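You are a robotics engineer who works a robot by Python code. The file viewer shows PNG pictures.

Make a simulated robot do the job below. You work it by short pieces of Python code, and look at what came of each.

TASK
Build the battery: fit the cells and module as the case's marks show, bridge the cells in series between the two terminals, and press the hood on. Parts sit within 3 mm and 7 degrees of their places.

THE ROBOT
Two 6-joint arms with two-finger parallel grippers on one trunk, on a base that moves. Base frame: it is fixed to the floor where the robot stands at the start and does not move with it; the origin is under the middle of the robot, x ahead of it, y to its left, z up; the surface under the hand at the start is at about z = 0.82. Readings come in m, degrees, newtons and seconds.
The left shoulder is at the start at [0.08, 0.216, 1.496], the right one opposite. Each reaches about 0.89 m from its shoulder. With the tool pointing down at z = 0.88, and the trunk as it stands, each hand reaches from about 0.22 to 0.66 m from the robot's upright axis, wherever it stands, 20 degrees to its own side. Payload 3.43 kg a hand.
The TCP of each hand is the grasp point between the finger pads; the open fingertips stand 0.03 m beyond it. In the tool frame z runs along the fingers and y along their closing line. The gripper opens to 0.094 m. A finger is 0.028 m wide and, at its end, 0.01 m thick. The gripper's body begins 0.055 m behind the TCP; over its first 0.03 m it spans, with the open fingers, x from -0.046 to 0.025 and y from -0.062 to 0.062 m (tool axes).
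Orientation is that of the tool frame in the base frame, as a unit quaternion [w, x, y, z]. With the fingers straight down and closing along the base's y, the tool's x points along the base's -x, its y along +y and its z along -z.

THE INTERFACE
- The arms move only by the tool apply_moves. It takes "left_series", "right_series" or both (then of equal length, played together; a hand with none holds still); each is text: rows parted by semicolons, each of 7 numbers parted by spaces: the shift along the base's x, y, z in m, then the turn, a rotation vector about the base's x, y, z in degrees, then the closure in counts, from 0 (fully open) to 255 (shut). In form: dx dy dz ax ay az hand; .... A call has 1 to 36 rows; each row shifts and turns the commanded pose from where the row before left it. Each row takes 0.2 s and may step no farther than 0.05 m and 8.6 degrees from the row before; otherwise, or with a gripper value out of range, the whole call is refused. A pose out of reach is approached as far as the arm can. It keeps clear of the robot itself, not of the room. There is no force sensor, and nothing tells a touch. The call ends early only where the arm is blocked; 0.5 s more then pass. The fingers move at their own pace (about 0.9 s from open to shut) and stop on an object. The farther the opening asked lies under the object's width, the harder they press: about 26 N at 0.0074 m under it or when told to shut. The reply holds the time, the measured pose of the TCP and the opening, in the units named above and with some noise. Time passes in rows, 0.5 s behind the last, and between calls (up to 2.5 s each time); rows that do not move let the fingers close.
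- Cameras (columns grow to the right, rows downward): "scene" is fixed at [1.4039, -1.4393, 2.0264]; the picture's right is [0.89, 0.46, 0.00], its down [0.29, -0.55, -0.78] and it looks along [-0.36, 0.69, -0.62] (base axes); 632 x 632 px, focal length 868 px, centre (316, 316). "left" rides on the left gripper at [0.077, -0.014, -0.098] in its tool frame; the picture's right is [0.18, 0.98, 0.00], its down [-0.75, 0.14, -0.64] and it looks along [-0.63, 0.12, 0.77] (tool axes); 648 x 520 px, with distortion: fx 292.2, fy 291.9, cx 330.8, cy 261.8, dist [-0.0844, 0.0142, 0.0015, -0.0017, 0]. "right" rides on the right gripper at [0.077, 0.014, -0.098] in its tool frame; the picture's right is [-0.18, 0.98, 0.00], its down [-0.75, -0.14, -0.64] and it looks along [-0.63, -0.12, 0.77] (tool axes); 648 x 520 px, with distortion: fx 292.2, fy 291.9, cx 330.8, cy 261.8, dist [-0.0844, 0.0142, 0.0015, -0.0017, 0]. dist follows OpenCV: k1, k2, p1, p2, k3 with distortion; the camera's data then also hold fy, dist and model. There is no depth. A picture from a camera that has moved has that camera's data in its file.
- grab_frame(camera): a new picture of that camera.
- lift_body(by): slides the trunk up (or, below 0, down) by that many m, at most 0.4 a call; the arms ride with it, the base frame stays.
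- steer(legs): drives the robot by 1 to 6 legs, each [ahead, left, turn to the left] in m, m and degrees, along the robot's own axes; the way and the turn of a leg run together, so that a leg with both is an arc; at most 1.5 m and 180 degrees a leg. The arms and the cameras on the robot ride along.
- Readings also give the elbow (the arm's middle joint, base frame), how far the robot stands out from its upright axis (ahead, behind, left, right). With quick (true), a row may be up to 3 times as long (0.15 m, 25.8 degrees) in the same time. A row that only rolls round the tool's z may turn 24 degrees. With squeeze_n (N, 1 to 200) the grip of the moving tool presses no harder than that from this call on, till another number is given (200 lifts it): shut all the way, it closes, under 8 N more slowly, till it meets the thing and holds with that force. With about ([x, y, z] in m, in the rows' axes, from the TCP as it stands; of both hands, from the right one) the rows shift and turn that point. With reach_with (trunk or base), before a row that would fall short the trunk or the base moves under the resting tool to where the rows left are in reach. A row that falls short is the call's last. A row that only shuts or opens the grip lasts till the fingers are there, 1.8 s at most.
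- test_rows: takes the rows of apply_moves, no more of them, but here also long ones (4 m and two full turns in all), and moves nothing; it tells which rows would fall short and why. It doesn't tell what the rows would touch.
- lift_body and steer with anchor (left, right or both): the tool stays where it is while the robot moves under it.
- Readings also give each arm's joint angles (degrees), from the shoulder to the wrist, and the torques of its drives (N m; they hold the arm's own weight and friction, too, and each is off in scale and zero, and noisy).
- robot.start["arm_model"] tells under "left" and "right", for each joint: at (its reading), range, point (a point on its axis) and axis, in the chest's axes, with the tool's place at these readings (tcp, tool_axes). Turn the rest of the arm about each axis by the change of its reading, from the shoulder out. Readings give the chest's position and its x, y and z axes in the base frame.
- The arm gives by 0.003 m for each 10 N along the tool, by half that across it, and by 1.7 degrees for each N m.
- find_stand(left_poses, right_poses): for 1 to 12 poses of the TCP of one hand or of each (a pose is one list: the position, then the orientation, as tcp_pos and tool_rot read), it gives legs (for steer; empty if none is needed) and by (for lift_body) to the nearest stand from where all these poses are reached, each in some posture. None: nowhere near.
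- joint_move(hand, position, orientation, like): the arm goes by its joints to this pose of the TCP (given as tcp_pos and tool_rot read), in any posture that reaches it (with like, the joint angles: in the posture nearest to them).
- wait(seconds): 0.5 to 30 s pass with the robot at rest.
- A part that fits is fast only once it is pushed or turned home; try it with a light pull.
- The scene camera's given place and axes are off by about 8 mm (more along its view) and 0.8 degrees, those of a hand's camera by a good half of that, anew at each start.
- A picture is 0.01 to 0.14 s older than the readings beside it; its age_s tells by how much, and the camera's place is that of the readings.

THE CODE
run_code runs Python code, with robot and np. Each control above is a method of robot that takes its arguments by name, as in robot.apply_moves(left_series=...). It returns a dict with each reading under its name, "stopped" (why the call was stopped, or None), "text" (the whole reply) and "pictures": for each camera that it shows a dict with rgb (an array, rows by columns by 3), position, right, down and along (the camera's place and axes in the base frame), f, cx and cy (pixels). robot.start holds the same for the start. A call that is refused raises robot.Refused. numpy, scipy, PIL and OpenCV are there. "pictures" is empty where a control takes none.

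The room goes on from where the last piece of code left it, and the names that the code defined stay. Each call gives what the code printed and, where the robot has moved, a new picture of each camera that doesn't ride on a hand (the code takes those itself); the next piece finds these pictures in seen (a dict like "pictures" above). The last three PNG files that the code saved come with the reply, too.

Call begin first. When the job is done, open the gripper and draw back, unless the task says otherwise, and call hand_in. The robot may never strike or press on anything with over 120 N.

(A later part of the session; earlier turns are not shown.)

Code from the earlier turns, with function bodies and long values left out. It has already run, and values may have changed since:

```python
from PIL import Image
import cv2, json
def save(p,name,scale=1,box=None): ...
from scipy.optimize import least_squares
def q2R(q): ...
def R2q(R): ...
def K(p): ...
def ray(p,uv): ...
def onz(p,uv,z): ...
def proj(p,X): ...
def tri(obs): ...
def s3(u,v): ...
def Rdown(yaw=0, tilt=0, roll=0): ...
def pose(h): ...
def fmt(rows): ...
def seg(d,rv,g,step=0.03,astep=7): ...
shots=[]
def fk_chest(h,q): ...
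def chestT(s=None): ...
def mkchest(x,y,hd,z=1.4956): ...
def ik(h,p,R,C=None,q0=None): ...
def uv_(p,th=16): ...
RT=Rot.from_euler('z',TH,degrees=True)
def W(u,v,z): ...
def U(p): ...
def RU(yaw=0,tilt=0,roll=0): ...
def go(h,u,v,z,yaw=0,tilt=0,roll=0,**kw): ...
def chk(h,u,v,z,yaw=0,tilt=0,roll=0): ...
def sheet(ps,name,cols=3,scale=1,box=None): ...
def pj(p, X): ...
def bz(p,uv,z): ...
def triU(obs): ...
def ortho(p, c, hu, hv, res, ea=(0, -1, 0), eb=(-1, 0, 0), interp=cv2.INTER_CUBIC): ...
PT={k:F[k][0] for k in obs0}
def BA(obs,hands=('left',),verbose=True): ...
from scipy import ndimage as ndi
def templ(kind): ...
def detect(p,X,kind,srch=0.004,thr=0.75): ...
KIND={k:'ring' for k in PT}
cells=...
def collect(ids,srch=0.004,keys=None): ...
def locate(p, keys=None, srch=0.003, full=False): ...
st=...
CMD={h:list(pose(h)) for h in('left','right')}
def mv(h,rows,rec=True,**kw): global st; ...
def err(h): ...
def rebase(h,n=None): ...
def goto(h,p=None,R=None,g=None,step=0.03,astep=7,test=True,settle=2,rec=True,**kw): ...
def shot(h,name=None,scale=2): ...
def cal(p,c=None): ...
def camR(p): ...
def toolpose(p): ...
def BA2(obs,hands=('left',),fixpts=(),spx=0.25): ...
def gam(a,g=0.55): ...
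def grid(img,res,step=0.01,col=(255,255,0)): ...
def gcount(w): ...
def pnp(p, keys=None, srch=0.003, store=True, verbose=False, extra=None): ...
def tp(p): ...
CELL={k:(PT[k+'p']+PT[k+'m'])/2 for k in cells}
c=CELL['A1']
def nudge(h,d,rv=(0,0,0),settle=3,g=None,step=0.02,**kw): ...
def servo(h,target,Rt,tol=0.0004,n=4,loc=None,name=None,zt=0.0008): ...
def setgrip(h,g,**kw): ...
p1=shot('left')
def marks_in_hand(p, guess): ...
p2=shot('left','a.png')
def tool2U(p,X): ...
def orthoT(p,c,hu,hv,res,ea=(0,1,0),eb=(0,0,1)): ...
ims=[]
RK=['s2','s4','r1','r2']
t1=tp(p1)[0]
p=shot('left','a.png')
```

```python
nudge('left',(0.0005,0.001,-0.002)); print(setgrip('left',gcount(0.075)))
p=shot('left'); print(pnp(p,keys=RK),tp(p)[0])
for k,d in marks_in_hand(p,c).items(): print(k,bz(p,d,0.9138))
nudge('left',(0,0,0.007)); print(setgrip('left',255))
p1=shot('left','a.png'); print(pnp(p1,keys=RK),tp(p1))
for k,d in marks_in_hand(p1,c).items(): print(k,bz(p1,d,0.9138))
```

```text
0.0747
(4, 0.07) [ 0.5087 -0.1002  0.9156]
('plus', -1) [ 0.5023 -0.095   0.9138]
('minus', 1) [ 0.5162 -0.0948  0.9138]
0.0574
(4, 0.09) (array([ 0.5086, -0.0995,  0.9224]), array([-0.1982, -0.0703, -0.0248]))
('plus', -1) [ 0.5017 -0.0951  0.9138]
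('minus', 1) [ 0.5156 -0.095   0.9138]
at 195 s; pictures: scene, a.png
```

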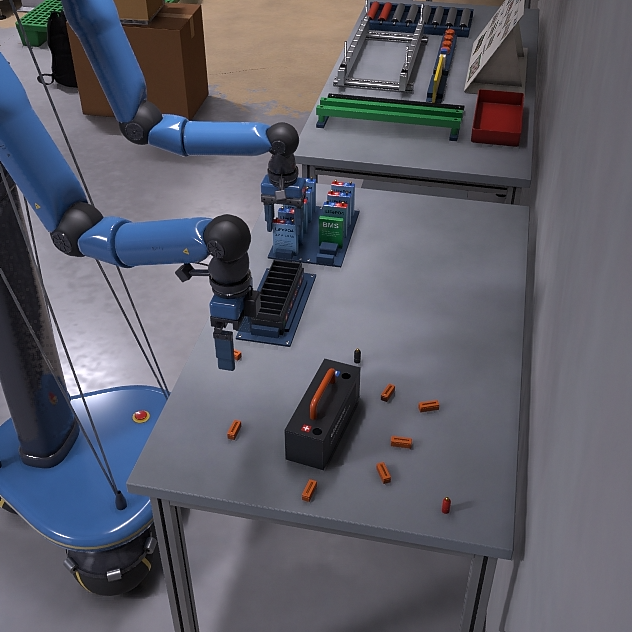

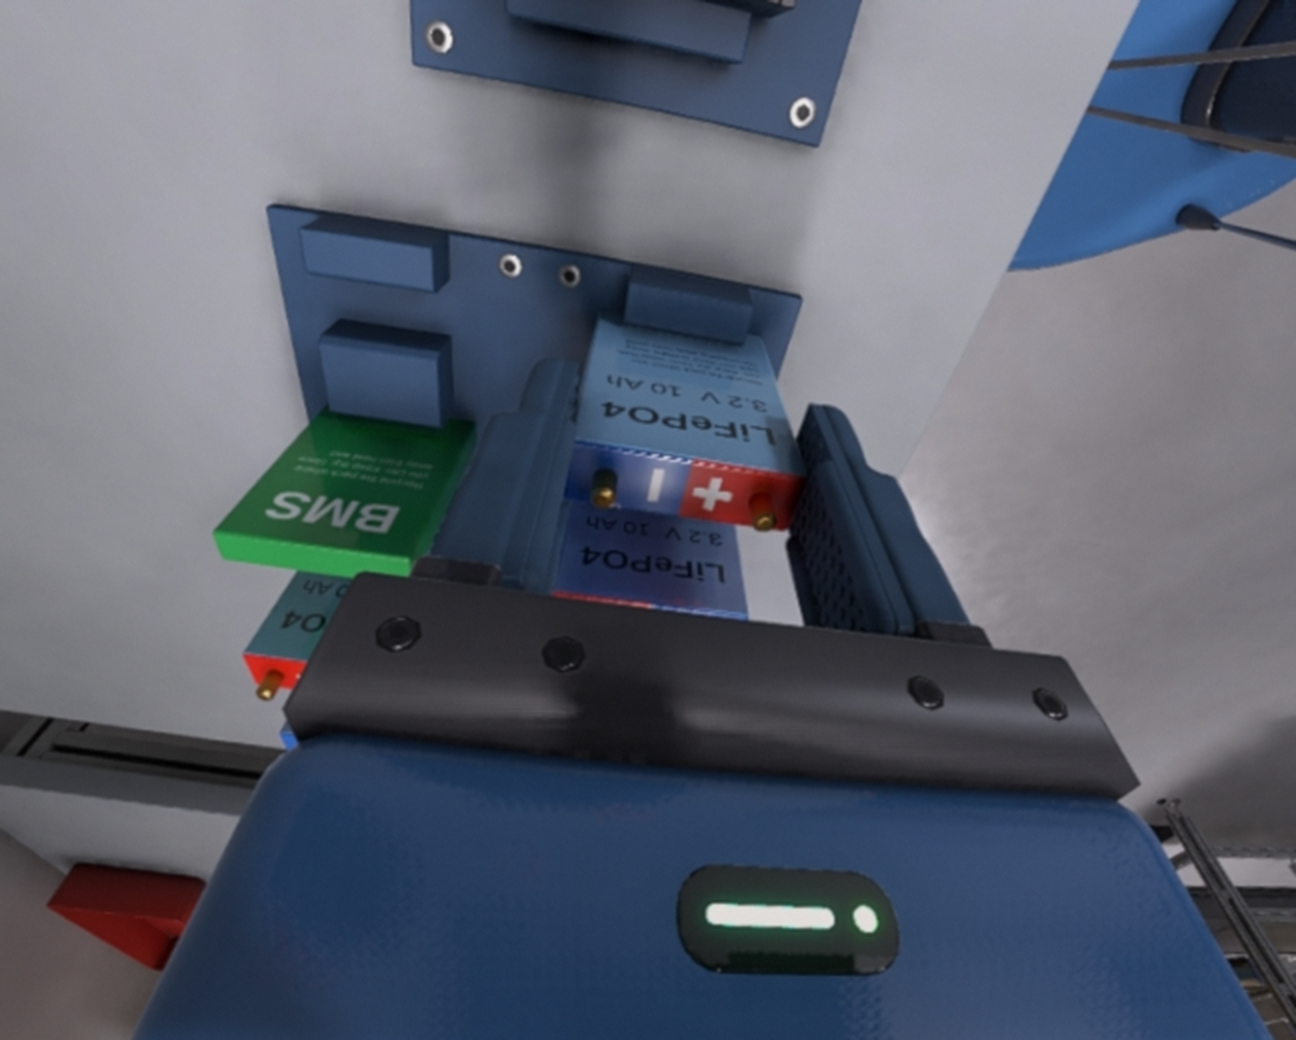

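```python
def inhand(p,X):
    t,R=toolpose(p); return R.inv().apply(RT.apply(X)-t)
mk=marks_in_hand(p1,c); top=np.mean([bz(p1,d,0.9138) for d in mk.values()],0); H=inhand(p1,top); print(H)
SLOT=[-0.2104-0.02195*i for i in range(8)]; UC=0.5389
nudge('left',(0,0,0.03),step=0.01,settle=0)
go('left',0.5089,-0.0995,1.03,90,step=0.025,settle=0)
go('left',UC,SLOT[0]+H[0],1.03,90,step=0.025,settle=0)
go('left',UC,SLOT[0]+H[0],0.875+0.006+0.09+H[2],90,step=0.02,settle=4)
p=shot('left','a.png'); print(pnp(p,verbose=True),tp(p),err('left'))
Image.fromarray(grid(gam(ortho(p,(UC,SLOT[0]-0.03,0.875),0.07,0.07,0.00015),0.6),0.00015)).save('b.png')
```

```text
[-0.0045  0.      0.0086]
['s4']
(1, 0.01) (array([ 0.5373, -0.2141,  0.9765]), array([-0.0387, -0.1072,  0.045 ])) [-1.5315 -0.467  -2.4925 -0.1829 -0.1381 -0.0522]
at 200 s; pictures: scene, a.png, b.png
```

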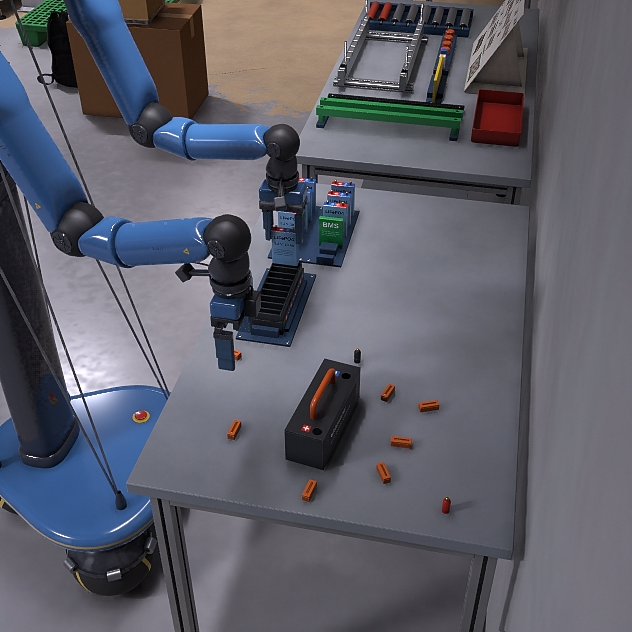

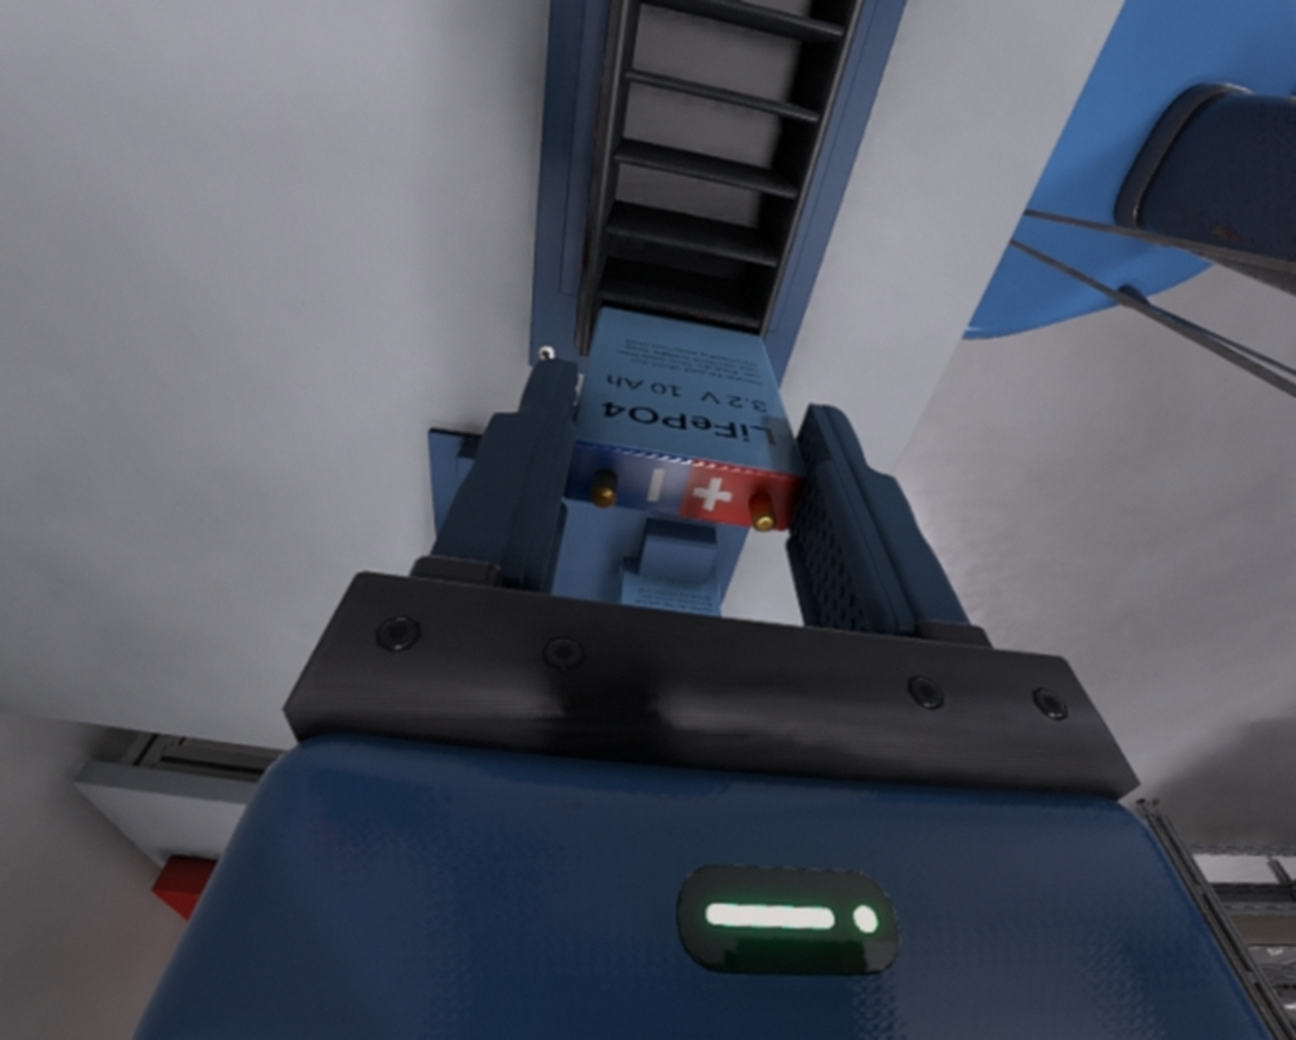

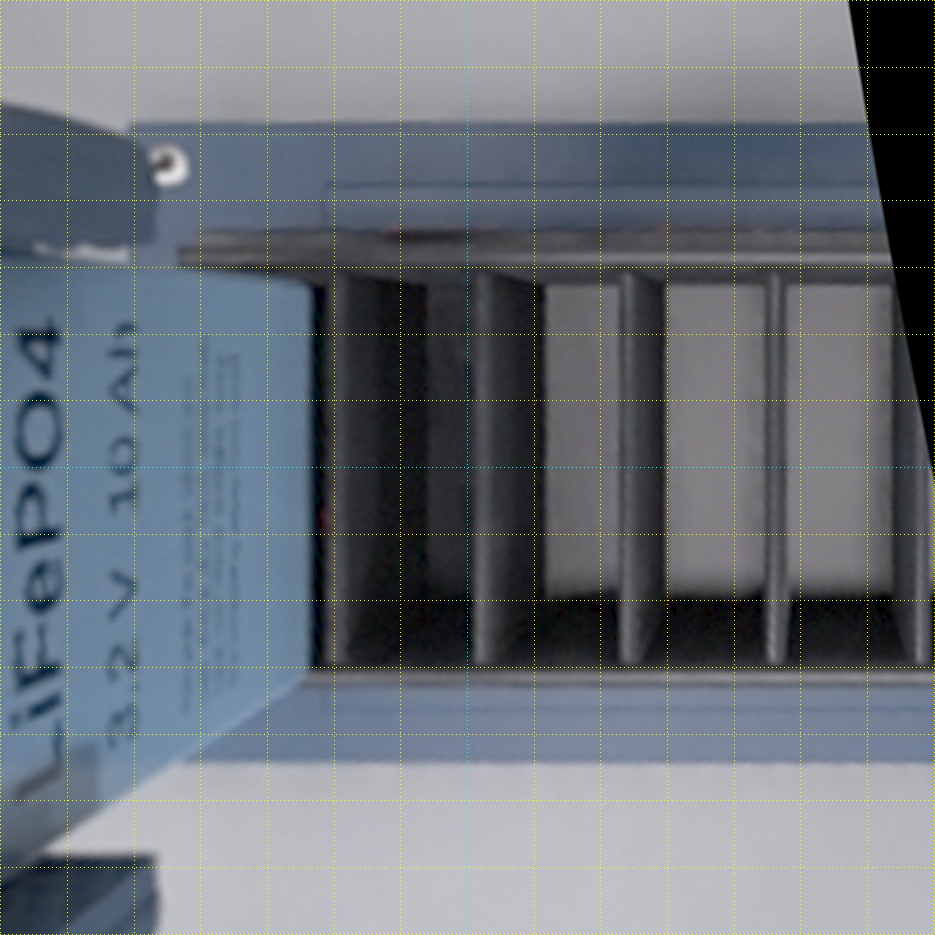

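```python
def subpk(y,i):
    if i<=0 or i>=len(y)-1: return float(i)
    return i+0.5*(y[i-1]-y[i+1])/(y[i-1]-2*y[i]+y[i+1])
def prof(p,c,n,t,half,w,r_=0.0001):
    # mean profile through c along n (+-half), averaged along t (+-w)
    a=np.arange(-round(half/r_),round(half/r_)+1)*r_; b=np.linspace(-w,w,15)
    X=np.array(c)+a[None,:,None]*np.array(n)+b[:,None,None]*np.array(t)
    uv=pj(p,X.reshape(-1,3)).reshape(15,-1,2).astype(np.float32)
    if uv[...,0].min()<2 or uv[...,1].min()<2 or uv[...,0].max()>645 or uv[...,1].max()>517: return None,None
    return a,cv2.remap(p['rgb'].astype(np.float32),uv[...,0],uv[...,1],cv2.INTER_CUBIC).mean(0)
def ridge(p,c,n=(0,1,0),t=(1,0,0),srch=0.0016,w=0.008):
    a,y=prof(p,c,n,t,0.005,w)
    if a is None or y[:,2].mean()>1.25*y[:,0].mean()+4: return None
    g=-ndi.gaussian_filter1d(np.log(y.mean(1)+10),4,order=2); g[abs(a)>srch]=-1; i=g.argmax()
    if g[i]<0.0006 or abs(a[i])>srch-0.00015: return None
    return a[0]+subpk(g,i)*0.0001
def pedge(p,c,n,t,srch=0.003,w=0.006):
    # blue plate (inside) to grey table along n
    a,y=prof(p,c,n,t,0.006,w)
    if a is None: return None
    g=ndi.gaussian_filter1d(y[:,0],4,order=1); g[abs(a)>srch]=-1; i=g.argmax()
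    if g[i]<2 or abs(a[i])>srch-0.00015 or y[-5:,0].mean()<90 or y[:10,2].mean()<1.25*y[:10,0].mean(): return None
    return a[0]+subpk(g,i)*0.0001
DIV=[-0.2214-0.02195*i for i in range(8)]
for i in (40,10,9,39,14,46,6,8,38,60,67,70,73,64,71):
    q=shots[i]
    print(i,[None if (x:=ridge(q,(UC,v,0.8745))) is None else round(x*1000,2) for v in DIV],[[None if (x:=pedge(q,(UC+s*0.0592,v,0.824),(s,0,0),(0,1,0))) is None else round(x*1000,2) for v in (-0.2,-0.29,-0.38)] for s in(1,-1)])
```

```text
40 [np.float64(1.32), np.float64(0.89), np.float64(0.3), np.float64(0.29), np.float64(0.49), None, None, None] [[np.float64(0.99), np.float64(0.8), None], [np.float64(1.09), np.float64(1.22), None]]
10 [None, None, np.float64(1.27), np.float64(0.74), np.float64(0.6), np.float64(-1.19), None, None] [[np.float64(0.85), np.float64(0.82), None], [np.float64(0.81), np.float64(1.18), None]]
9 [None, None, np.float64(1.35), np.float64(0.33), np.float64(-0.01), np.float64(0.11), np.float64(0.19), None] [[np.float64(1.31), np.float64(1.27), np.float64(1.3)], [np.float64(0.89), np.float64(0.92), None]]
39 [None, None, np.float64(0.36), np.float64(0.47), np.float64(0.51), np.float64(0.49), None, None] [[np.float64(1.19), np.float64(1.3), np.float64(1.35)], [np.float64(0.87), np.float64(0.89), None]]
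14 [np.float64(0.34), np.float64(0.25), np.float64(0.32), np.float64(0.13), np.float64(-0.48), np.float64(-0.69), np.float64(-0.61), np.float64(-0.97)] [[np.float64(1.47), np.float64(1.4), np.float64(1.47)], [None, np.float64(0.5), np.float64(0.6)]]
46 [np.float64(-0.38), np.float64(-0.77), np.float64(-0.4), np.float64(-0.7), np.float64(-0.82), np.float64(-0.76), np.float64(-0.11), None] [[np.float64(1.06), np.float64(0.89), np.float64(0.86)], [np.float64(0.88), np.float64(1.03), np.float64(0.84)]]
6 [None, np.float64(0.92), None, np.float64(1.27), np.float64(-1.07), np.float64(-0.27), np.float64(-0.19), np.float64(-0.6)] [[None, np.float64(1.08), None], [np.float64(1.07), np.float64(1.02), np.float64(0.94)]]
8 [None, np.float64(0.91), np.float64(1.09), np.float64(0.62), np.float64(0.27), np.float64(0.35), np.float64(0.17), np.float64(-0.43)] [[np.float64(1.31), None, None], [np.float64(0.77), np.float64(0.79), np.float64(0.72)]]
38 [None, np.float64(0.81), np.float64(0.55), np.float64(0.61), np.float64(0.6), np.float64(0.41), np.float64(0.35), np.float64(-0.56)] [[np.float64(1.22), None, None], [np.float64(0.77), np.float64(0.81), np.float64(0.73)]]
60 [np.float64(1.11), np.float64(0.6), np.float64(0.51), np.float64(0.53), np.float64(0.57), np.float64(0.25), np.float64(0.21), np.float64(-0.51)] [[np.float64(1.31), np.float64(1.23), np.float64(1.37)], [np.float64(0.93), np.float64(0.85), np.float64(0.84)]]
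67 [None, np.float64(1.27), np.float64(1.42), np.float64(1.3), np.float64(0.67), np.float64(0.63), None, None] [[np.float64(1.16), np.float64(1.12), None], [np.float64(0.74), np.float64(0.9), None]]
70 [None, None, None, None, np.float64(1.14), np.float64(0.72), np.float64(0.71), np.float64(0.58)] [[np.float64(1.71), np.float64(1.67), np.float64(1.37)], [np.float64(0.66), np.float64(0.66), np.float64(0.81)]]
73 [None, None, None, np.float64(0.51), np.float64(0.31), np.float64(0.17), np.float64(-0.23), np.float64(-0.77)] [[None, np.float64(1.65), np.float64(1.5)], [None, np.float64(0.82), np.float64(0.87)]]
64 [np.float64(0.65), np.float64(0.62), np.float64(-0.01), np.float64(-0.56), np.float64(0.14), np.float64(-0.0), np.float64(-0.71), np.float64(-0.73)] [[None, None, None], [np.float64(0.93), np.float64(0.94), np.float64(0.81)]]
71 [np.float64(0.86), np.float64(0.87), np.float64(0.55), np.float64(0.21), np.float64(0.12), np.float64(-0.08), np.float64(0.08), np.float64(-0.49)] [[None, np.float64(1.27), None], [np.float64(0.76), np.float64(0.75), np.float64(0.75)]]
at 200 s; pictures: none, as the robot has not moved
```

```python
DM=dict(v0=-0.2214,pitch=0.02195,t=0.0024,zf=0.827,zt=0.8738)
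def dedge(p,c,s,srch=0.002,w=0.008):
    a,y=prof(p,c,(0,s,0),(1,0,0),0.005,w)
    if a is None or y[:,2].mean()>1.25*y[:,0].mean()+4: return None
    L=y.mean(1); g=ndi.gaussian_filter1d(L,3,order=1); g[abs(a)>srch]=-1; i=g.argmax()
    if g[i]<0.9 or abs(a[i])>srch-0.00015 or L[min(i+14,len(L)-1)]<30 or L[min(i+25,len(L)-1)]<0.8*L[min(i+12,len(L)-1)]: return None
    return a[0]+subpk(g,i)*0.0001
def div_obs(p,srch=0.002):
    cv_=U(cal(p)['position']); out=[]
    for k in range(8):
        v=DM['v0']-k*DM['pitch']
        if abs(v-cv_[1])>0.055: continue
        for s in(1,-1):
            vf=v+s*DM['t']/2; foot=(cv_[1]-vf)*s>0; X=np.array([UC+0.003,vf,DM['zf'] if foot else DM['zt']])
            x=dedge(p,X,s,srch)
            if x is not None: out.append((k,s,foot,pj(p,X+[0,s*x,0]),x))
    return out
DO=[]
for i in (40,10,9,39,14,46,6,8,38,60,67,70,73,64,71,36,4,63,66,72,12,13,45):
    o=div_obs(shots[i]); DO+=[(i,)+x for x in o]
def f(x): return np.array([bz(shots[i],uv,x[3] if foot else x[4])[1]-(x[0]-k*x[1]+s*x[2]/2) for i,k,s,foot,uv,_ in DO])
s_=least_squares(f,list(DM.values()),x_scale=0.001,loss='soft_l1',f_scale=0.0002); print(len(DO),s_.x*1000,np.median(abs(s_.fun))*1000)
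DM=dict(zip(DM,s_.x))
for i in dict.fromkeys(d[0] for d in DO): print(i,np.round([r_*1000 for d,r_ in zip(DO,s_.fun) if d[0]==i],2))
print([(k,s,f_,round(x*1000,2)) for k,s,f_,uv,x in div_obs(p)])
```

```text
85 [-220.9451   21.9452    3.127   832.1665  866.6345] 0.15266823248383243
40 [-0.05  1.14  0.09  0.28  0.13 -0.03]
10 [0.16 0.93 0.3  0.12 0.18]
9 [-0.22  0.96 -0.17  0.16]
39 [-1.13  0.05  0.96  0.04  0.16  0.02 -0.78]
14 [ 0.04 -0.15  0.03]
6 [-0.1  0. ]
8 [-0.28 -0.29 -0.08]
38 [-1.95  0.04 -0.03  0.1 ]
60 [ 0.13 -0.06 -0.06]
67 [ 0.1  -0.05]
73 [-0.02 -0.16  0.06  0.16 -0.03]
64 [-0.1   0.1   0.11  0.09  0.12]
71 [-0.12 -1.94 -0.17 -0.2  -0.21  0.  ]
36 [-0.18 -0.22]
4 [-0.15 -0.28 -0.2 ]
63 [-0.51 -0.61 -0.4 ]
66 [0.  0.4]
72 [0.56 0.01 0.09 0.15 0.3 ]
12 [-0.58  0.41  1.41  0.53  0.65  0.65]
13 [-0.95 -0.07 -1.89 -0.21 -0.09 -0.11]
45 [0.13 0.09 0.15]
[(1, -1, np.True_, np.float64(-0.24)), (2, 1, np.False_, np.float64(1.37)), (2, -1, np.True_, np.float64(-0.44)), (3, 1, np.False_, np.float64(0.58)), (3, -1, np.True_, np.float64(-0.62))]
at 200 s; pictures: none, as the robot has not moved
```

```python
SLOT=[DM['v0']+DM['pitch']*(0.5-i) for i in range(8)]; print(np.array(SLOT))
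LM=['s1','s2','s3','s4','r1','r2']
def loc_case(p,keys=None,divs=True):
    p.pop('d',None)
    for it in range(2):
        pts=[];lines=[]
        for k in (keys or LM):
            d=detect(p,PT[k],KIND[k],0.003 if it==0 else 0.0015,0.72 if KIND[k]=='ring' else 0.78)
            if d is not None: pts.append((PT[k],d,k))
        for s,u in((1,UC+0.0604),(-1,UC-0.06005)):
            for v in np.arange(-0.18,-0.42,-0.02):
                X=np.array([u,v,0.824]); x=pedge(p,X,(s,0,0),(0,1,0),0.003 if it==0 else 0.0012)
                if x is not None: lines.append((pj(p,X+[s*x,0,0]),0.824,0,u,0.0003))
        nl=len(lines)
        if divs:
            for k,s,foot,uv,x in div_obs(p,0.002 if it==0 else 0.0012):
                lines.append((uv,DM['zf'] if foot else DM['zt'],1,DM['v0']-k*DM['pitch']+s*DM['t']/2,0.0002 if foot else 0.0004))
        def f(x):
            p['d']=x; r_=[x/np.array([0.0006]*3+[0.0013]*3)]
            if pts: r_.append((pj(p,[a[0] for a in pts]).reshape(-1,2)-np.array([a[1] for a in pts])).ravel()/0.2)
            if lines:
                q=cal(p); D=ray(q,[a[0] for a in lines]); zz=np.array([a[1] for a in lines]); X=U(q['position']+D*((zz-q['position'][2])/D[:,2])[:,None])
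                r_.append(np.array([(X[j,a[2]]-a[3])/a[4] for j,a in enumerate(lines)]))
            return np.concatenate(r_)
        s=least_squares(f,p.get('d',np.zeros(6)),x_scale=0.001,loss='soft_l1',f_scale=1.5); f(s.x)
    return [a[2] for a in pts],nl,len(lines)-nl,round(float(np.sqrt(np.mean(s.fun**2))),2)
def held_edges(p,H,th=0.0175,hh=0.09,wd=0.0574):
    # offsets (mm, tool axes) of the held block's bottom front edge and side edges from the model
    t,R=toolpose(p); ex,ey,ez=[U(R.apply(e)) for e in np.eye(3)]; out=[]
    for y in(-0.018,0.0,0.018):
        a,yv=prof(p,tool2U(p,H+[th/2,y,hh]),ex,ey,0.004,0.005); g=np.linalg.norm(ndi.gaussian_filter1d(yv,3,axis=0,order=1),axis=1); g[abs(a)>0.003]=0
        out.append(a[0]+subpk(g,g.argmax())*0.0001)
    for s in(-1,1):
        a,yv=prof(p,tool2U(p,H+[th/2,s*wd/2,hh-0.012]),ey,ez,0.004,0.008); g=np.linalg.norm(ndi.gaussian_filter1d(yv,3,axis=0,order=1),axis=1); g[abs(a)>0.002]=0
        out.append(a[0]+subpk(g,g.argmax())*0.0001)
    return np.round(np.array(out)*1000,2)
print(loc_case(p),tp(p),held_edges(p,H),marks_in_hand(p,tool2U(p,H)),mk)
print('bottom',tool2U(p,H+[0,0,0.09]))
```

```text
[-0.21   -0.2319 -0.2539 -0.2758 -0.2978 -0.3197 -0.3416 -0.3636]
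(['s4'], 13, 5, 0.68) (array([ 0.5374, -0.2146,  0.9772]), array([-0.0394, -0.1204,  0.096 ])) [-0.69 -0.75 -0.77 -0.03  0.09] {('plus', -1): array([356.0356, 246.7475])} {('plus', -1): array([355.6718, 246.6283]), ('minus', 1): array([327.4644, 242.5486])}
bottom [ 0.5376 -0.2102  0.8787]
at 200 s; pictures: none, as the robot has not moved
```

```python
def status(h='left',name=None,Hb=None,loc=None):
    p=shot(h,name); q=(loc or loc_case)(p); b=tool2U(p,Hb); print('  ',q,'pt',b,'rot',np.round(tp(p)[1],2),'cmd z',round(U(CMD[h][0])[2],4),'lag',np.round((tp(p)[0]-U(CMD[h][0]))*1000,1),'tq',st[h+'_joint torques'],st[h+'_opening']); return p,b
Hb=H+[0,0,0.09]
nudge('left',(0.0013,0,0)); p,b=status(Hb=Hb)
nudge('left',(0,0,-0.012),step=0.003); p,b=status(Hb=Hb,name='a.png'); print(held_edges(p,H),marks_in_hand(p,tool2U(p,H)))
```

```text
(['s4'], 12, 5, 0.6) pt [ 0.5401 -0.2098  0.8789] rot [-0.12 -0.12  0.13] cmd z 0.9796 lag [-0.3  0.8 -2.1] tq [-0.43, 13.33, 0.46, 9.03, 0.02, 0.13, -0.03] 0.0574
   ([], 13, 5, 0.69) pt [ 0.5407 -0.2104  0.868 ] rot [-0.06  0.04  0.02] cmd z 0.9676 lag [ 0.5  0.1 -1. ] tq [-0.47, 14.36, 0.53, 9.21, 0.0, 0.23, -0.05] 0.0574
[-1.99 -2.06 -2.23 -0.07  0.1 ] {('plus', -1): array([355.9583, 246.7445]), ('minus', -1): array([355.9103, 246.8744])}
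at 203 s; pictures: scene, a.png
```

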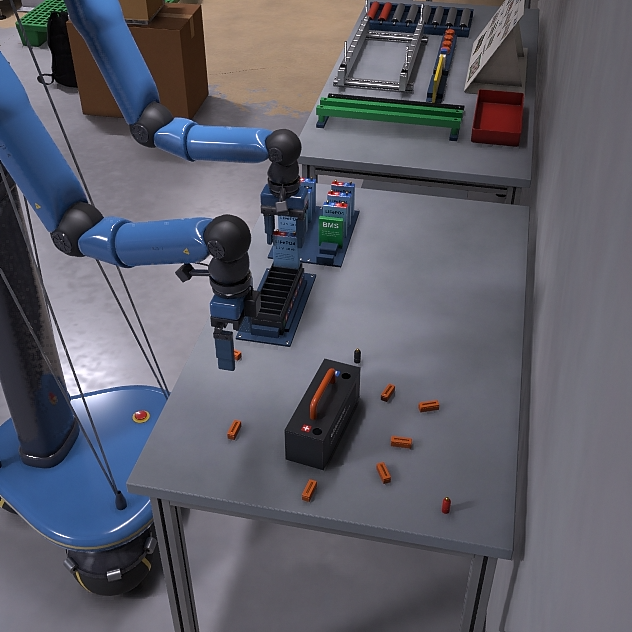

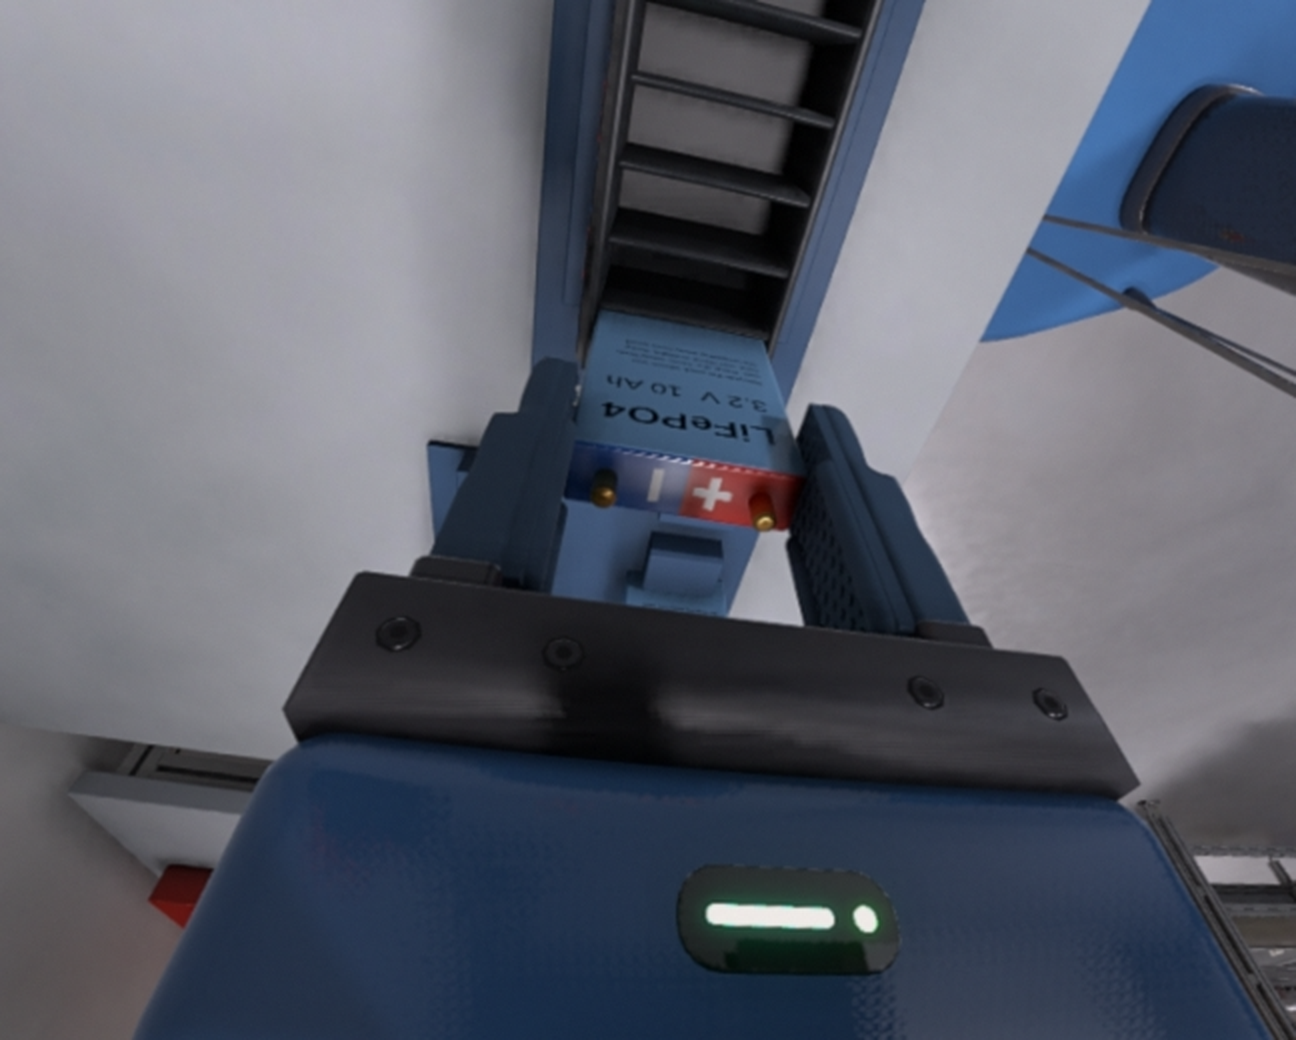

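```python
nudge('left',(-0.001,0,-0.015),step=0.005); p,b=status(Hb=Hb)
nudge('left',(0,0,-0.015),step=0.005); p,b=status(Hb=Hb)
for i in range(4):
    nudge('left',(0,0,-0.003),step=0.003); p,b=status(Hb=Hb,name='a.png'); print(marks_in_hand(p,tool2U(p,H)))
```

```text
([], 13, 4, 0.37) pt [ 0.5392 -0.2099  0.8528] rot [-0.05 -0.12 -0.  ] cmd z 0.9526 lag [-0.2  0.6 -1.2] tq [-0.49, 13.58, 0.35, 9.08, 0.02, 0.08, -0.05] 0.0574
   (['r1', 'r2'], 12, 4, 0.66) pt [ 0.5402 -0.2102  0.8376] rot [-0.22  0.02  0.09] cmd z 0.9376 lag [ 1.1  0.6 -1.4] tq [-0.26, 13.39, 0.5, 9.22, -0.02, 0.18, -0.06] 0.0574
   (['r1', 'r2'], 12, 4, 0.76) pt [ 0.5406 -0.2101  0.8346] rot [-0.22 -0.01  0.11] cmd z 0.9346 lag [ 1.4  0.6 -1.4] tq [-0.3, 13.91, 0.37, 9.07, 0.01, 0.16, -0.04] 0.0574
{('plus', -1): array([355.9532, 246.7582])}
   (['r1', 'r2'], 12, 4, 0.84) pt [ 0.5398 -0.2095  0.8314] rot [-0.24 -0.05  0.06] cmd z 0.9316 lag [ 0.5  1.3 -1.6] tq [-0.37, 13.78, 0.48, 8.77, -0.04, 0.06, -0.04] 0.0574
{('plus', -1): array([355.935 , 246.7638])}
   (['r1', 'r2'], 12, 4, 0.62) pt [ 0.5394 -0.2095  0.8289] rot [-0.21 -0.01  0.08] cmd z 0.9286 lag [ 0.2  1.3 -1.1] tq [-0.17, 14.09, 0.38, 8.8, 0.03, 0.11, -0.06] 0.0574
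{('plus', -1): array([355.9408, 246.7592])}
   (['r1', 'r2'], 12, 4, 0.82) pt [ 0.5395 -0.2096  0.8272] rot [-0.11 -0.19  0.05] cmd z 0.9256 lag [-0.1  1.   0.2] tq [-0.66, 10.8, 0.53, 7.19, 0.19, -0.02, -0.02] 0.0574
{('plus', -1): array([355.9393, 246.7558])}
at 209 s; pictures: scene, a.png
```

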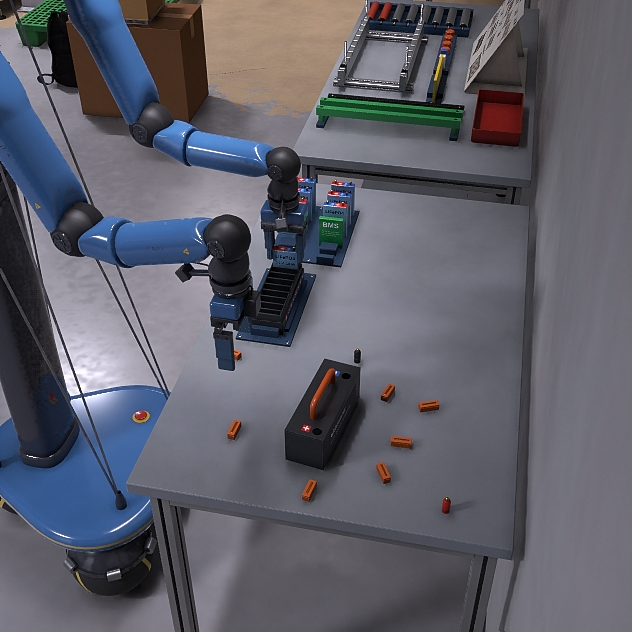

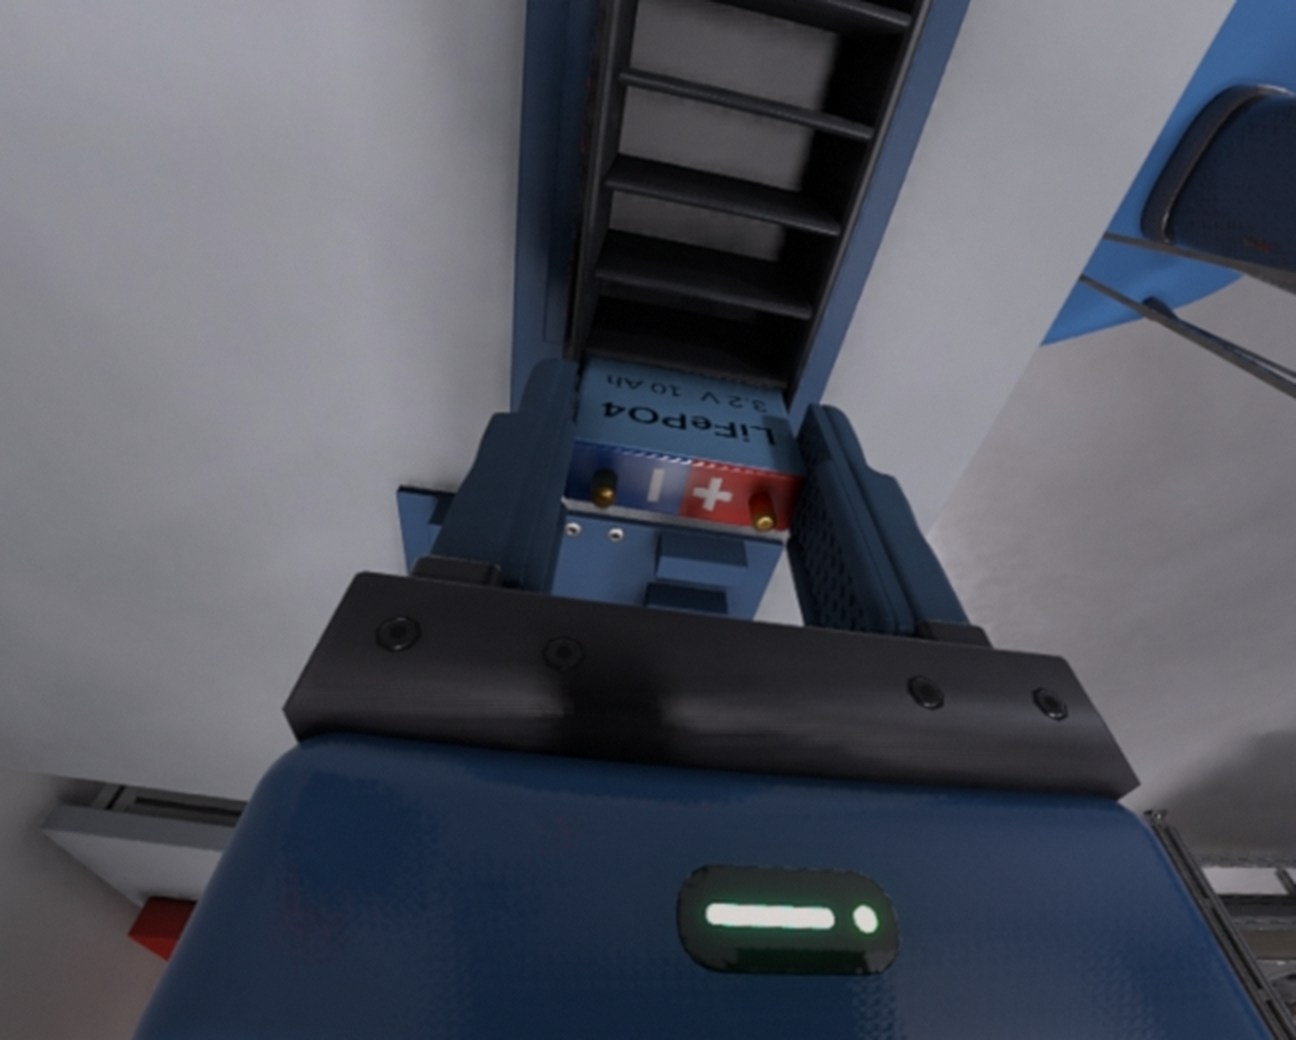

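```python
for d in (-0.002,-0.002,0.005,0.003,0.002):
    nudge('left',(0,0,d),step=0.003); p,b=status(Hb=Hb); print(d,marks_in_hand(p,tool2U(p,H)))
```

```text
(['r1', 'r2'], 12, 4, 0.84) pt [ 0.5395 -0.2096  0.8272] rot [-0.1  -0.16  0.06] cmd z 0.9236 lag [-0.   1.   2.2] tq [-0.61, 10.91, 0.44, 6.32, 0.18, 0.23, -0.01] 0.0574
-0.002 {('plus', -1): array([355.9579, 246.7447])}
   (['r1', 'r2'], 12, 4, 0.78) pt [ 0.5395 -0.2096  0.8272] rot [-0.21 -0.16  0.07] cmd z 0.9216 lag [0.  1.2 4.2] tq [0.06, 9.0, 0.51, 5.24, -0.11, 0.4, -0.08] 0.0574
-0.002 {('plus', -1): array([355.9352, 246.7619])}
   (['r1', 'r2'], 12, 4, 0.8) pt [ 0.5386 -0.2094  0.8283] rot [-0.09 -0.    0.05] cmd z 0.9266 lag [-0.5  1.2  0.3] tq [-0.06, 13.16, 0.47, 9.05, 0.03, 0.19, -0.09] 0.0574
0.005 {('plus', -1): array([355.9273, 246.7551])}
   (['r1', 'r2'], 12, 4, 0.47) pt [ 0.5392 -0.2095  0.8308] rot [-0.19 -0.07  0.09] cmd z 0.9296 lag [-0.1  1.2 -0.2] tq [-0.39, 13.88, 0.42, 8.69, 0.03, 0.19, -0.05] 0.0574
0.003 {('plus', -1): array([355.9346, 246.7643])}
   (['r1', 'r2'], 12, 4, 0.46) pt [ 0.5389 -0.21    0.8331] rot [-0.2  -0.04  0.08] cmd z 0.9316 lag [-0.4  0.7  0.1] tq [-0.25, 13.81, 0.37, 8.83, 0.03, 0.15, -0.03] 0.0574
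0.002 {('plus', -1): array([355.9473, 246.7596])}
at 214 s; pictures: scene
```

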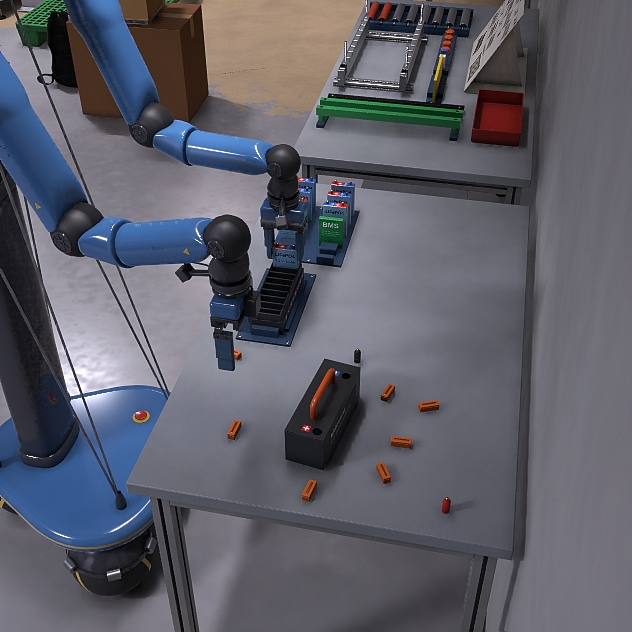

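```python
for d in (-0.008,-0.004,-0.003,0.011,0.003):
    nudge('left',(0,0,d),step=0.003); p,b=status(Hb=Hb); print(d,marks_in_hand(p,tool2U(p,H)))
nudge('left',(0,0,-0.005),step=0.003); p,b=status(Hb=Hb)
```

```text
(['r1', 'r2'], 12, 4, 0.5) pt [ 0.5403 -0.2098  0.8274] rot [-0.08 -0.22  0.05] cmd z 0.9236 lag [0.7 0.7 2.5] tq [-0.61, 11.31, 0.35, 6.96, 0.15, 0.19, -0.02] 0.0574
-0.008 {('plus', -1): array([355.9507, 246.7477])}
   (['r1', 'r2'], 12, 4, 0.48) pt [ 0.5403 -0.2099  0.8275] rot [ 0.02 -0.31  0.05] cmd z 0.9196 lag [0.6 0.4 6.5] tq [-1.23, 8.2, 0.45, 4.55, 0.52, 0.04, -0.02] 0.0574
-0.004 {('plus', -1): array([355.9636, 246.7481])}
   (['r1', 'r2'], 12, 4, 0.46) pt [ 0.5404 -0.21    0.8274] rot [ 0.05 -0.33  0.03] cmd z 0.9166 lag [0.6 0.3 9.4] tq [-1.52, 5.0, 0.48, 2.73, 0.77, 0.61, -0.03] 0.0574
-0.003 {('plus', -1): array([355.9641, 246.7992])}
   (['r1', 'r2'], 12, 4, 0.53) pt [ 0.5394 -0.2102  0.8284] rot [-0.23 -0.12  0.07] cmd z 0.9276 lag [ 0.1  0.6 -0.6] tq [-0.42, 14.33, 0.48, 8.61, 0.04, 0.03, -0.04] 0.0574
0.011 {('plus', -1): array([355.9312, 246.8215])}
   (['r1', 'r2'], 12, 4, 0.45) pt [ 0.5394 -0.2102  0.8315] rot [-0.19 -0.01  0.09] cmd z 0.9306 lag [ 0.2  0.5 -0.5] tq [-0.24, 14.28, 0.48, 8.75, 0.05, 0.09, -0.04] 0.0574
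0.003 {('plus', -1): array([355.9302, 246.8224])}
   (['r1', 'r2'], 12, 4, 0.61) pt [ 0.539  -0.2103  0.8274] rot [-0.15 -0.14  0.07] cmd z 0.9256 lag [-0.4  0.3  0.4] tq [-0.24, 13.04, 0.51, 8.28, 0.07, 0.21, -0.05] 0.0574
at 221 s; pictures: scene
```

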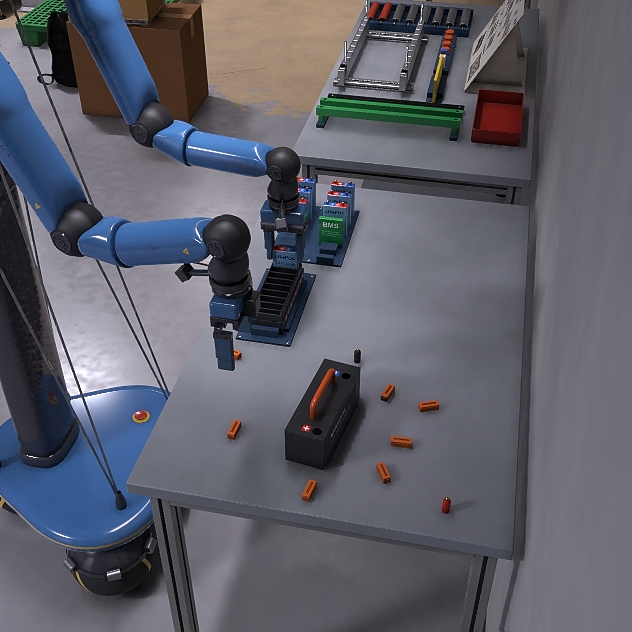

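```python
def release_cell(i):
    setgrip('left',gcount(0.076))
    p=shot('left'); loc_case(p); m=marks_in_hand(p,(UC,SLOT[i],0.9172)); print('  placed',{k:bz(p,d,0.9172) for k,d in m.items()})
    nudge('left',(0,0,0.045),step=0.015,settle=0)
def goU(h,u,v,z,R,**kw): return goto(h,W(u,v,z),R,**kw)
def turn_to(h,yaw,via=None):
    if via is not None: goto(h,None,RU(via),settle=0,astep=8)
    goto(h,None,RU(yaw),settle=0,astep=8)
left_in_rack=[k for k in cells if k!='A1']
def rack_keys(ex=None): return ['s2','s4','r1','r2','r3','r4']+[k+s for k in left_in_rack for s in 'pm' if k!=ex]
def pick_cell(k,yaw=90):
    global H,Hb
    c=CELL[k]; off=-0.0043*np.sign(yaw); u0=U(CMD['left'][0])
    go('left',u0[0],u0[1],0.99,90,settle=0,g=gcount(0.078))
    if yaw!=90: 
        go('left',c[0],c[1]+off,0.99,90,settle=0); turn_to('left',yaw,via=0)
    go('left',c[0],c[1]+off,0.99,yaw,settle=0)
    go('left',c[0],c[1]+off,0.962,yaw,settle=3,step=0.015)
    p=shot('left'); q=pnp(p,keys=rack_keys()); e=np.array([c[0],c[1]+off,0.962])-tp(p)[0]; print('  above',q,e*1000); assert abs(e).max()<0.005
    nudge('left',e+[0,0,0.9225-0.962],step=0.012)
    p=servo('left',(c[0],c[1]+off,0.9225),RU(yaw),loc=lambda p:pnp(p,keys=rack_keys()),tol=0.0009,zt=0.0012,n=3)
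    w=setgrip('left',255); assert 0.055<w<0.059,w
    p1=shot('left'); q=pnp(p1,keys=rack_keys(k)); mk=marks_in_hand(p1,c); s=cells[k][2]
    tops=[bz(p1,d,0.9138)-[sg*0.0069,0,0] for (kind,sg),d in mk.items() if (kind=='plus' and sg==-s) or (kind=='minus' and sg==s)]
    H=inhand(p1,np.mean(tops,0)); Hb=H+[0,0,0.09]; print('  held',w,q,len(tops),H*1000)
    left_in_rack.remove(k)
    nudge('left',(0,0,0.03),step=0.01,settle=0); u0=U(CMD['left'][0]); go('left',u0[0],u0[1],1.034,yaw,step=0.025,settle=2)
    p2=shot('left','a.png'); print('  edges',held_edges(p2,H),st['left_opening'])
release_cell(0)
pick_cell('A2')
```

```text
placed {('plus', -1): array([ 0.5317, -0.2099,  0.9172]), ('minus', -1): array([ 0.5317, -0.2098,  0.9172])}
  above (7, 0.46) [-1.8633  0.9345  0.7924]
  servo (6, 0.13) err mm [ 1.63 -2.19  0.34] deg [ 0.17  0.25 -0.1 ]
  servo (5, 0.1) err mm [-0.15  0.49 -0.73] deg [-0.23 -0.38 -0.06]
  servo (5, 0.07) err mm [-0.27  0.04 -0.12] deg [ 0.15  0.22 -0.08]
  held 0.0576 (4, 0.06) 2 [-4.3413 -0.0629  9.1806]
  edges [-0.94 -1.06 -0.94  0.4  -0.57] 0.0576
at 235 s; pictures: scene, a.png
```

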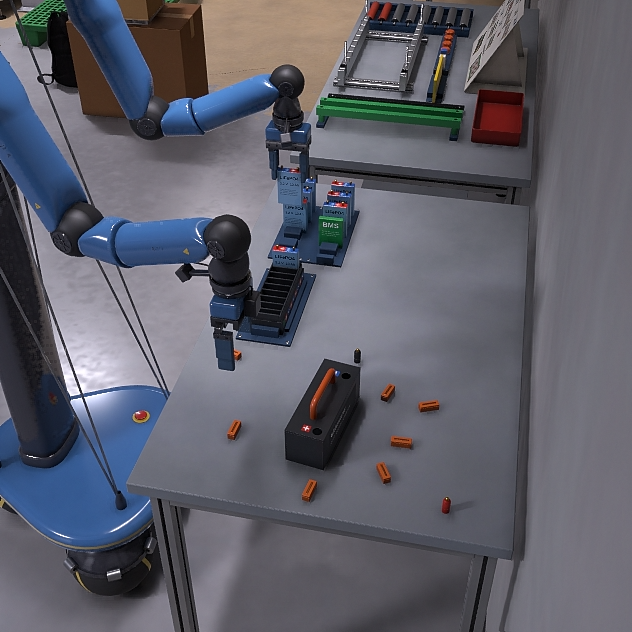

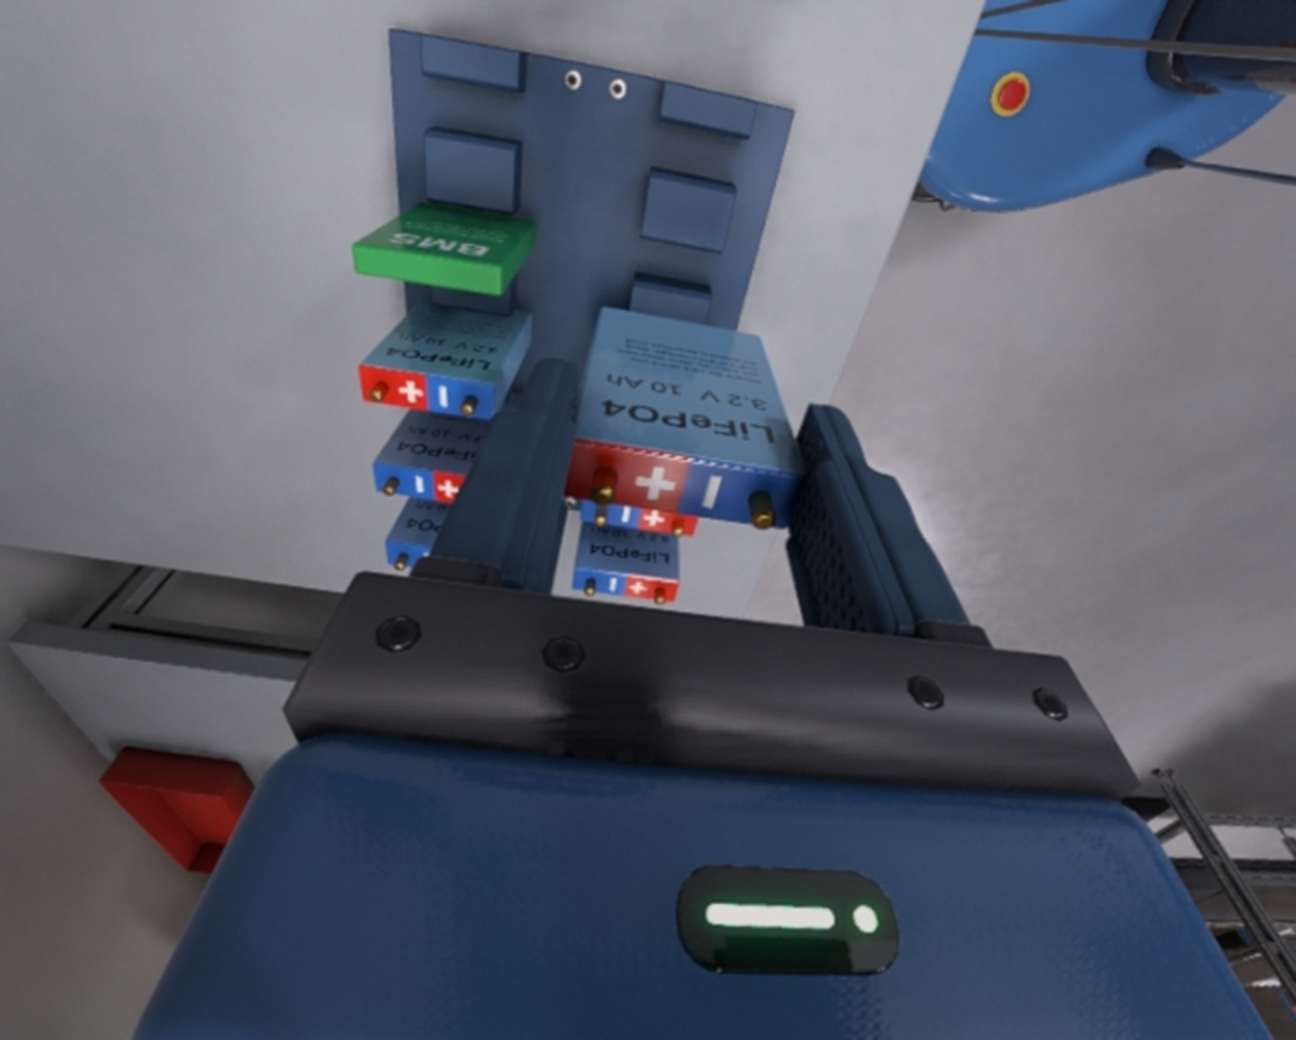

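```python
def servo(h,target,Rt,tol=0.0004,n=4,loc=None,name=None,zt=0.0008,Hp=(0,0,0),gain=0.8,atol=0.45):
    for it in range(n):
        p=shot(h,name); q=(loc or pnp)(p); t,R=toolpose(p); e=np.array(target)-tool2U(p,Hp); ea=U((Rt*R.inv()).as_rotvec(degrees=True))
        print('  servo',q,'err mm',np.round(e*1000,2),'deg',np.round(ea,2))
        ok=(np.abs(e[:2])<tol).all() and abs(e[2])<zt and np.abs(ea).max()<atol
        if ok or it==n-1: p['ok']=ok; p['e']=e; return p
        assert np.abs(e).max()<0.007
        nudge(h,e*gain,0.6*ea*(np.abs(ea)>atol*0.8))
def place_cell(i,v=None,zb=0.8272):
    v=SLOT[i] if v is None else v
    go('left',UC,v+H[0]-0.002,1.034,90,step=0.025,settle=0)
    go('left',UC,v+H[0]-0.002,0.935+Hb[2],90,step=0.02,settle=3)
    p,b=status(Hb=Hb); e=np.array([UC,v-0.0003,b[2]])-b; assert abs(e).max()<0.006
    nudge('left',e*[1,0.7,0],settle=0); nudge('left',(0,0,0.882-b[2]),step=0.012)
    p=servo('left',(UC,v-0.0002,0.881),RU(90),loc=loc_case,Hp=Hb,tol=np.array([0.0007,0.0005]),zt=0.002,n=5)
    assert abs(p['e'][:2]).max()<0.0011
    lag0=tp(p)[0][2]-U(CMD['left'][0])[2]
    for dz in (-0.012,-0.018,-0.018):
        e=np.array([UC,v,0])-tool2U(p,Hb); nudge('left',(e[0]*0.6,e[1]*0.6,dz),step=0.004); p,b=status(Hb=Hb)
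        assert tp(p)[0][2]-U(CMD['left'][0])[2]-lag0<0.003,'blocked'
    p=servo('left',(UC,v,b[2]),RU(90),loc=loc_case,Hp=Hb,tol=0.0005,zt=0.003,n=3); b=tool2U(p,Hb)
    nudge('left',(0,0,zb-0.002-b[2]),step=0.003); p,b=status(Hb=Hb,name='b.png'); assert abs(b[2]-zb)<0.0012
place_cell(1); release_cell(1)
```

```text
(['s4'], 16, 6, 0.58) pt [ 0.5389 -0.2344  0.9354] rot [-0.12 -0.21  0.04] cmd z 1.0342 lag [-0.4 -0.3  0.4] tq [-0.22, 14.6, 0.37, 8.63, 0.04, 0.12, -0.04] 0.0576
  servo ([], 13, 5, 0.75) err mm [-0.43 -1.22  0.8 ] deg [ 0.12  0.17 -0.08]
  servo ([], 14, 5, 0.86) err mm [0.05 0.02 0.19] deg [ 0.1   0.2  -0.03]
   (['r1', 'r2'], 14, 5, 0.79) pt [ 0.5385 -0.2327  0.8713] rot [ 0.15 -0.1   0.  ] cmd z 0.9694 lag [-0.2  0.3  1.1] tq [-1.31, 12.61, 0.46, 8.24, 0.45, 0.14, 0.0] 0.0576
   (['r1'], 14, 5, 0.89) pt [ 0.5388 -0.2324  0.8514] rot [-0.03 -0.15  0.04] cmd z 0.9514 lag [-0.3  0.5 -0.8] tq [-0.34, 13.99, 0.37, 9.0, 0.0, 0.07, -0.05] 0.0576
   ([], 12, 4, 0.36) pt [ 0.539  -0.2315  0.833 ] rot [-0.25 -0.14  0.09] cmd z 0.9334 lag [-0.1  1.4 -1.2] tq [0.06, 13.88, 0.33, 8.87, -0.11, 0.04, -0.04] 0.0576
  servo ([], 12, 4, 0.37) err mm [-0.13 -0.4   0.  ] deg [ 0.25  0.14 -0.09]
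   ([], 12, 4, 0.49) pt [ 0.5393 -0.232   0.8278] rot [-0.14 -0.29  0.04] cmd z 0.9256 lag [-0.1  0.8  1.4] tq [-0.63, 11.36, 0.43, 7.15, 0.15, 0.1, -0.03] 0.0576
  placed {('plus', 1): array([ 0.5459, -0.2314,  0.9172]), ('minus', -1): array([ 0.532 , -0.2312,  0.9172])}
at 249 s; pictures: scene, b.png
```

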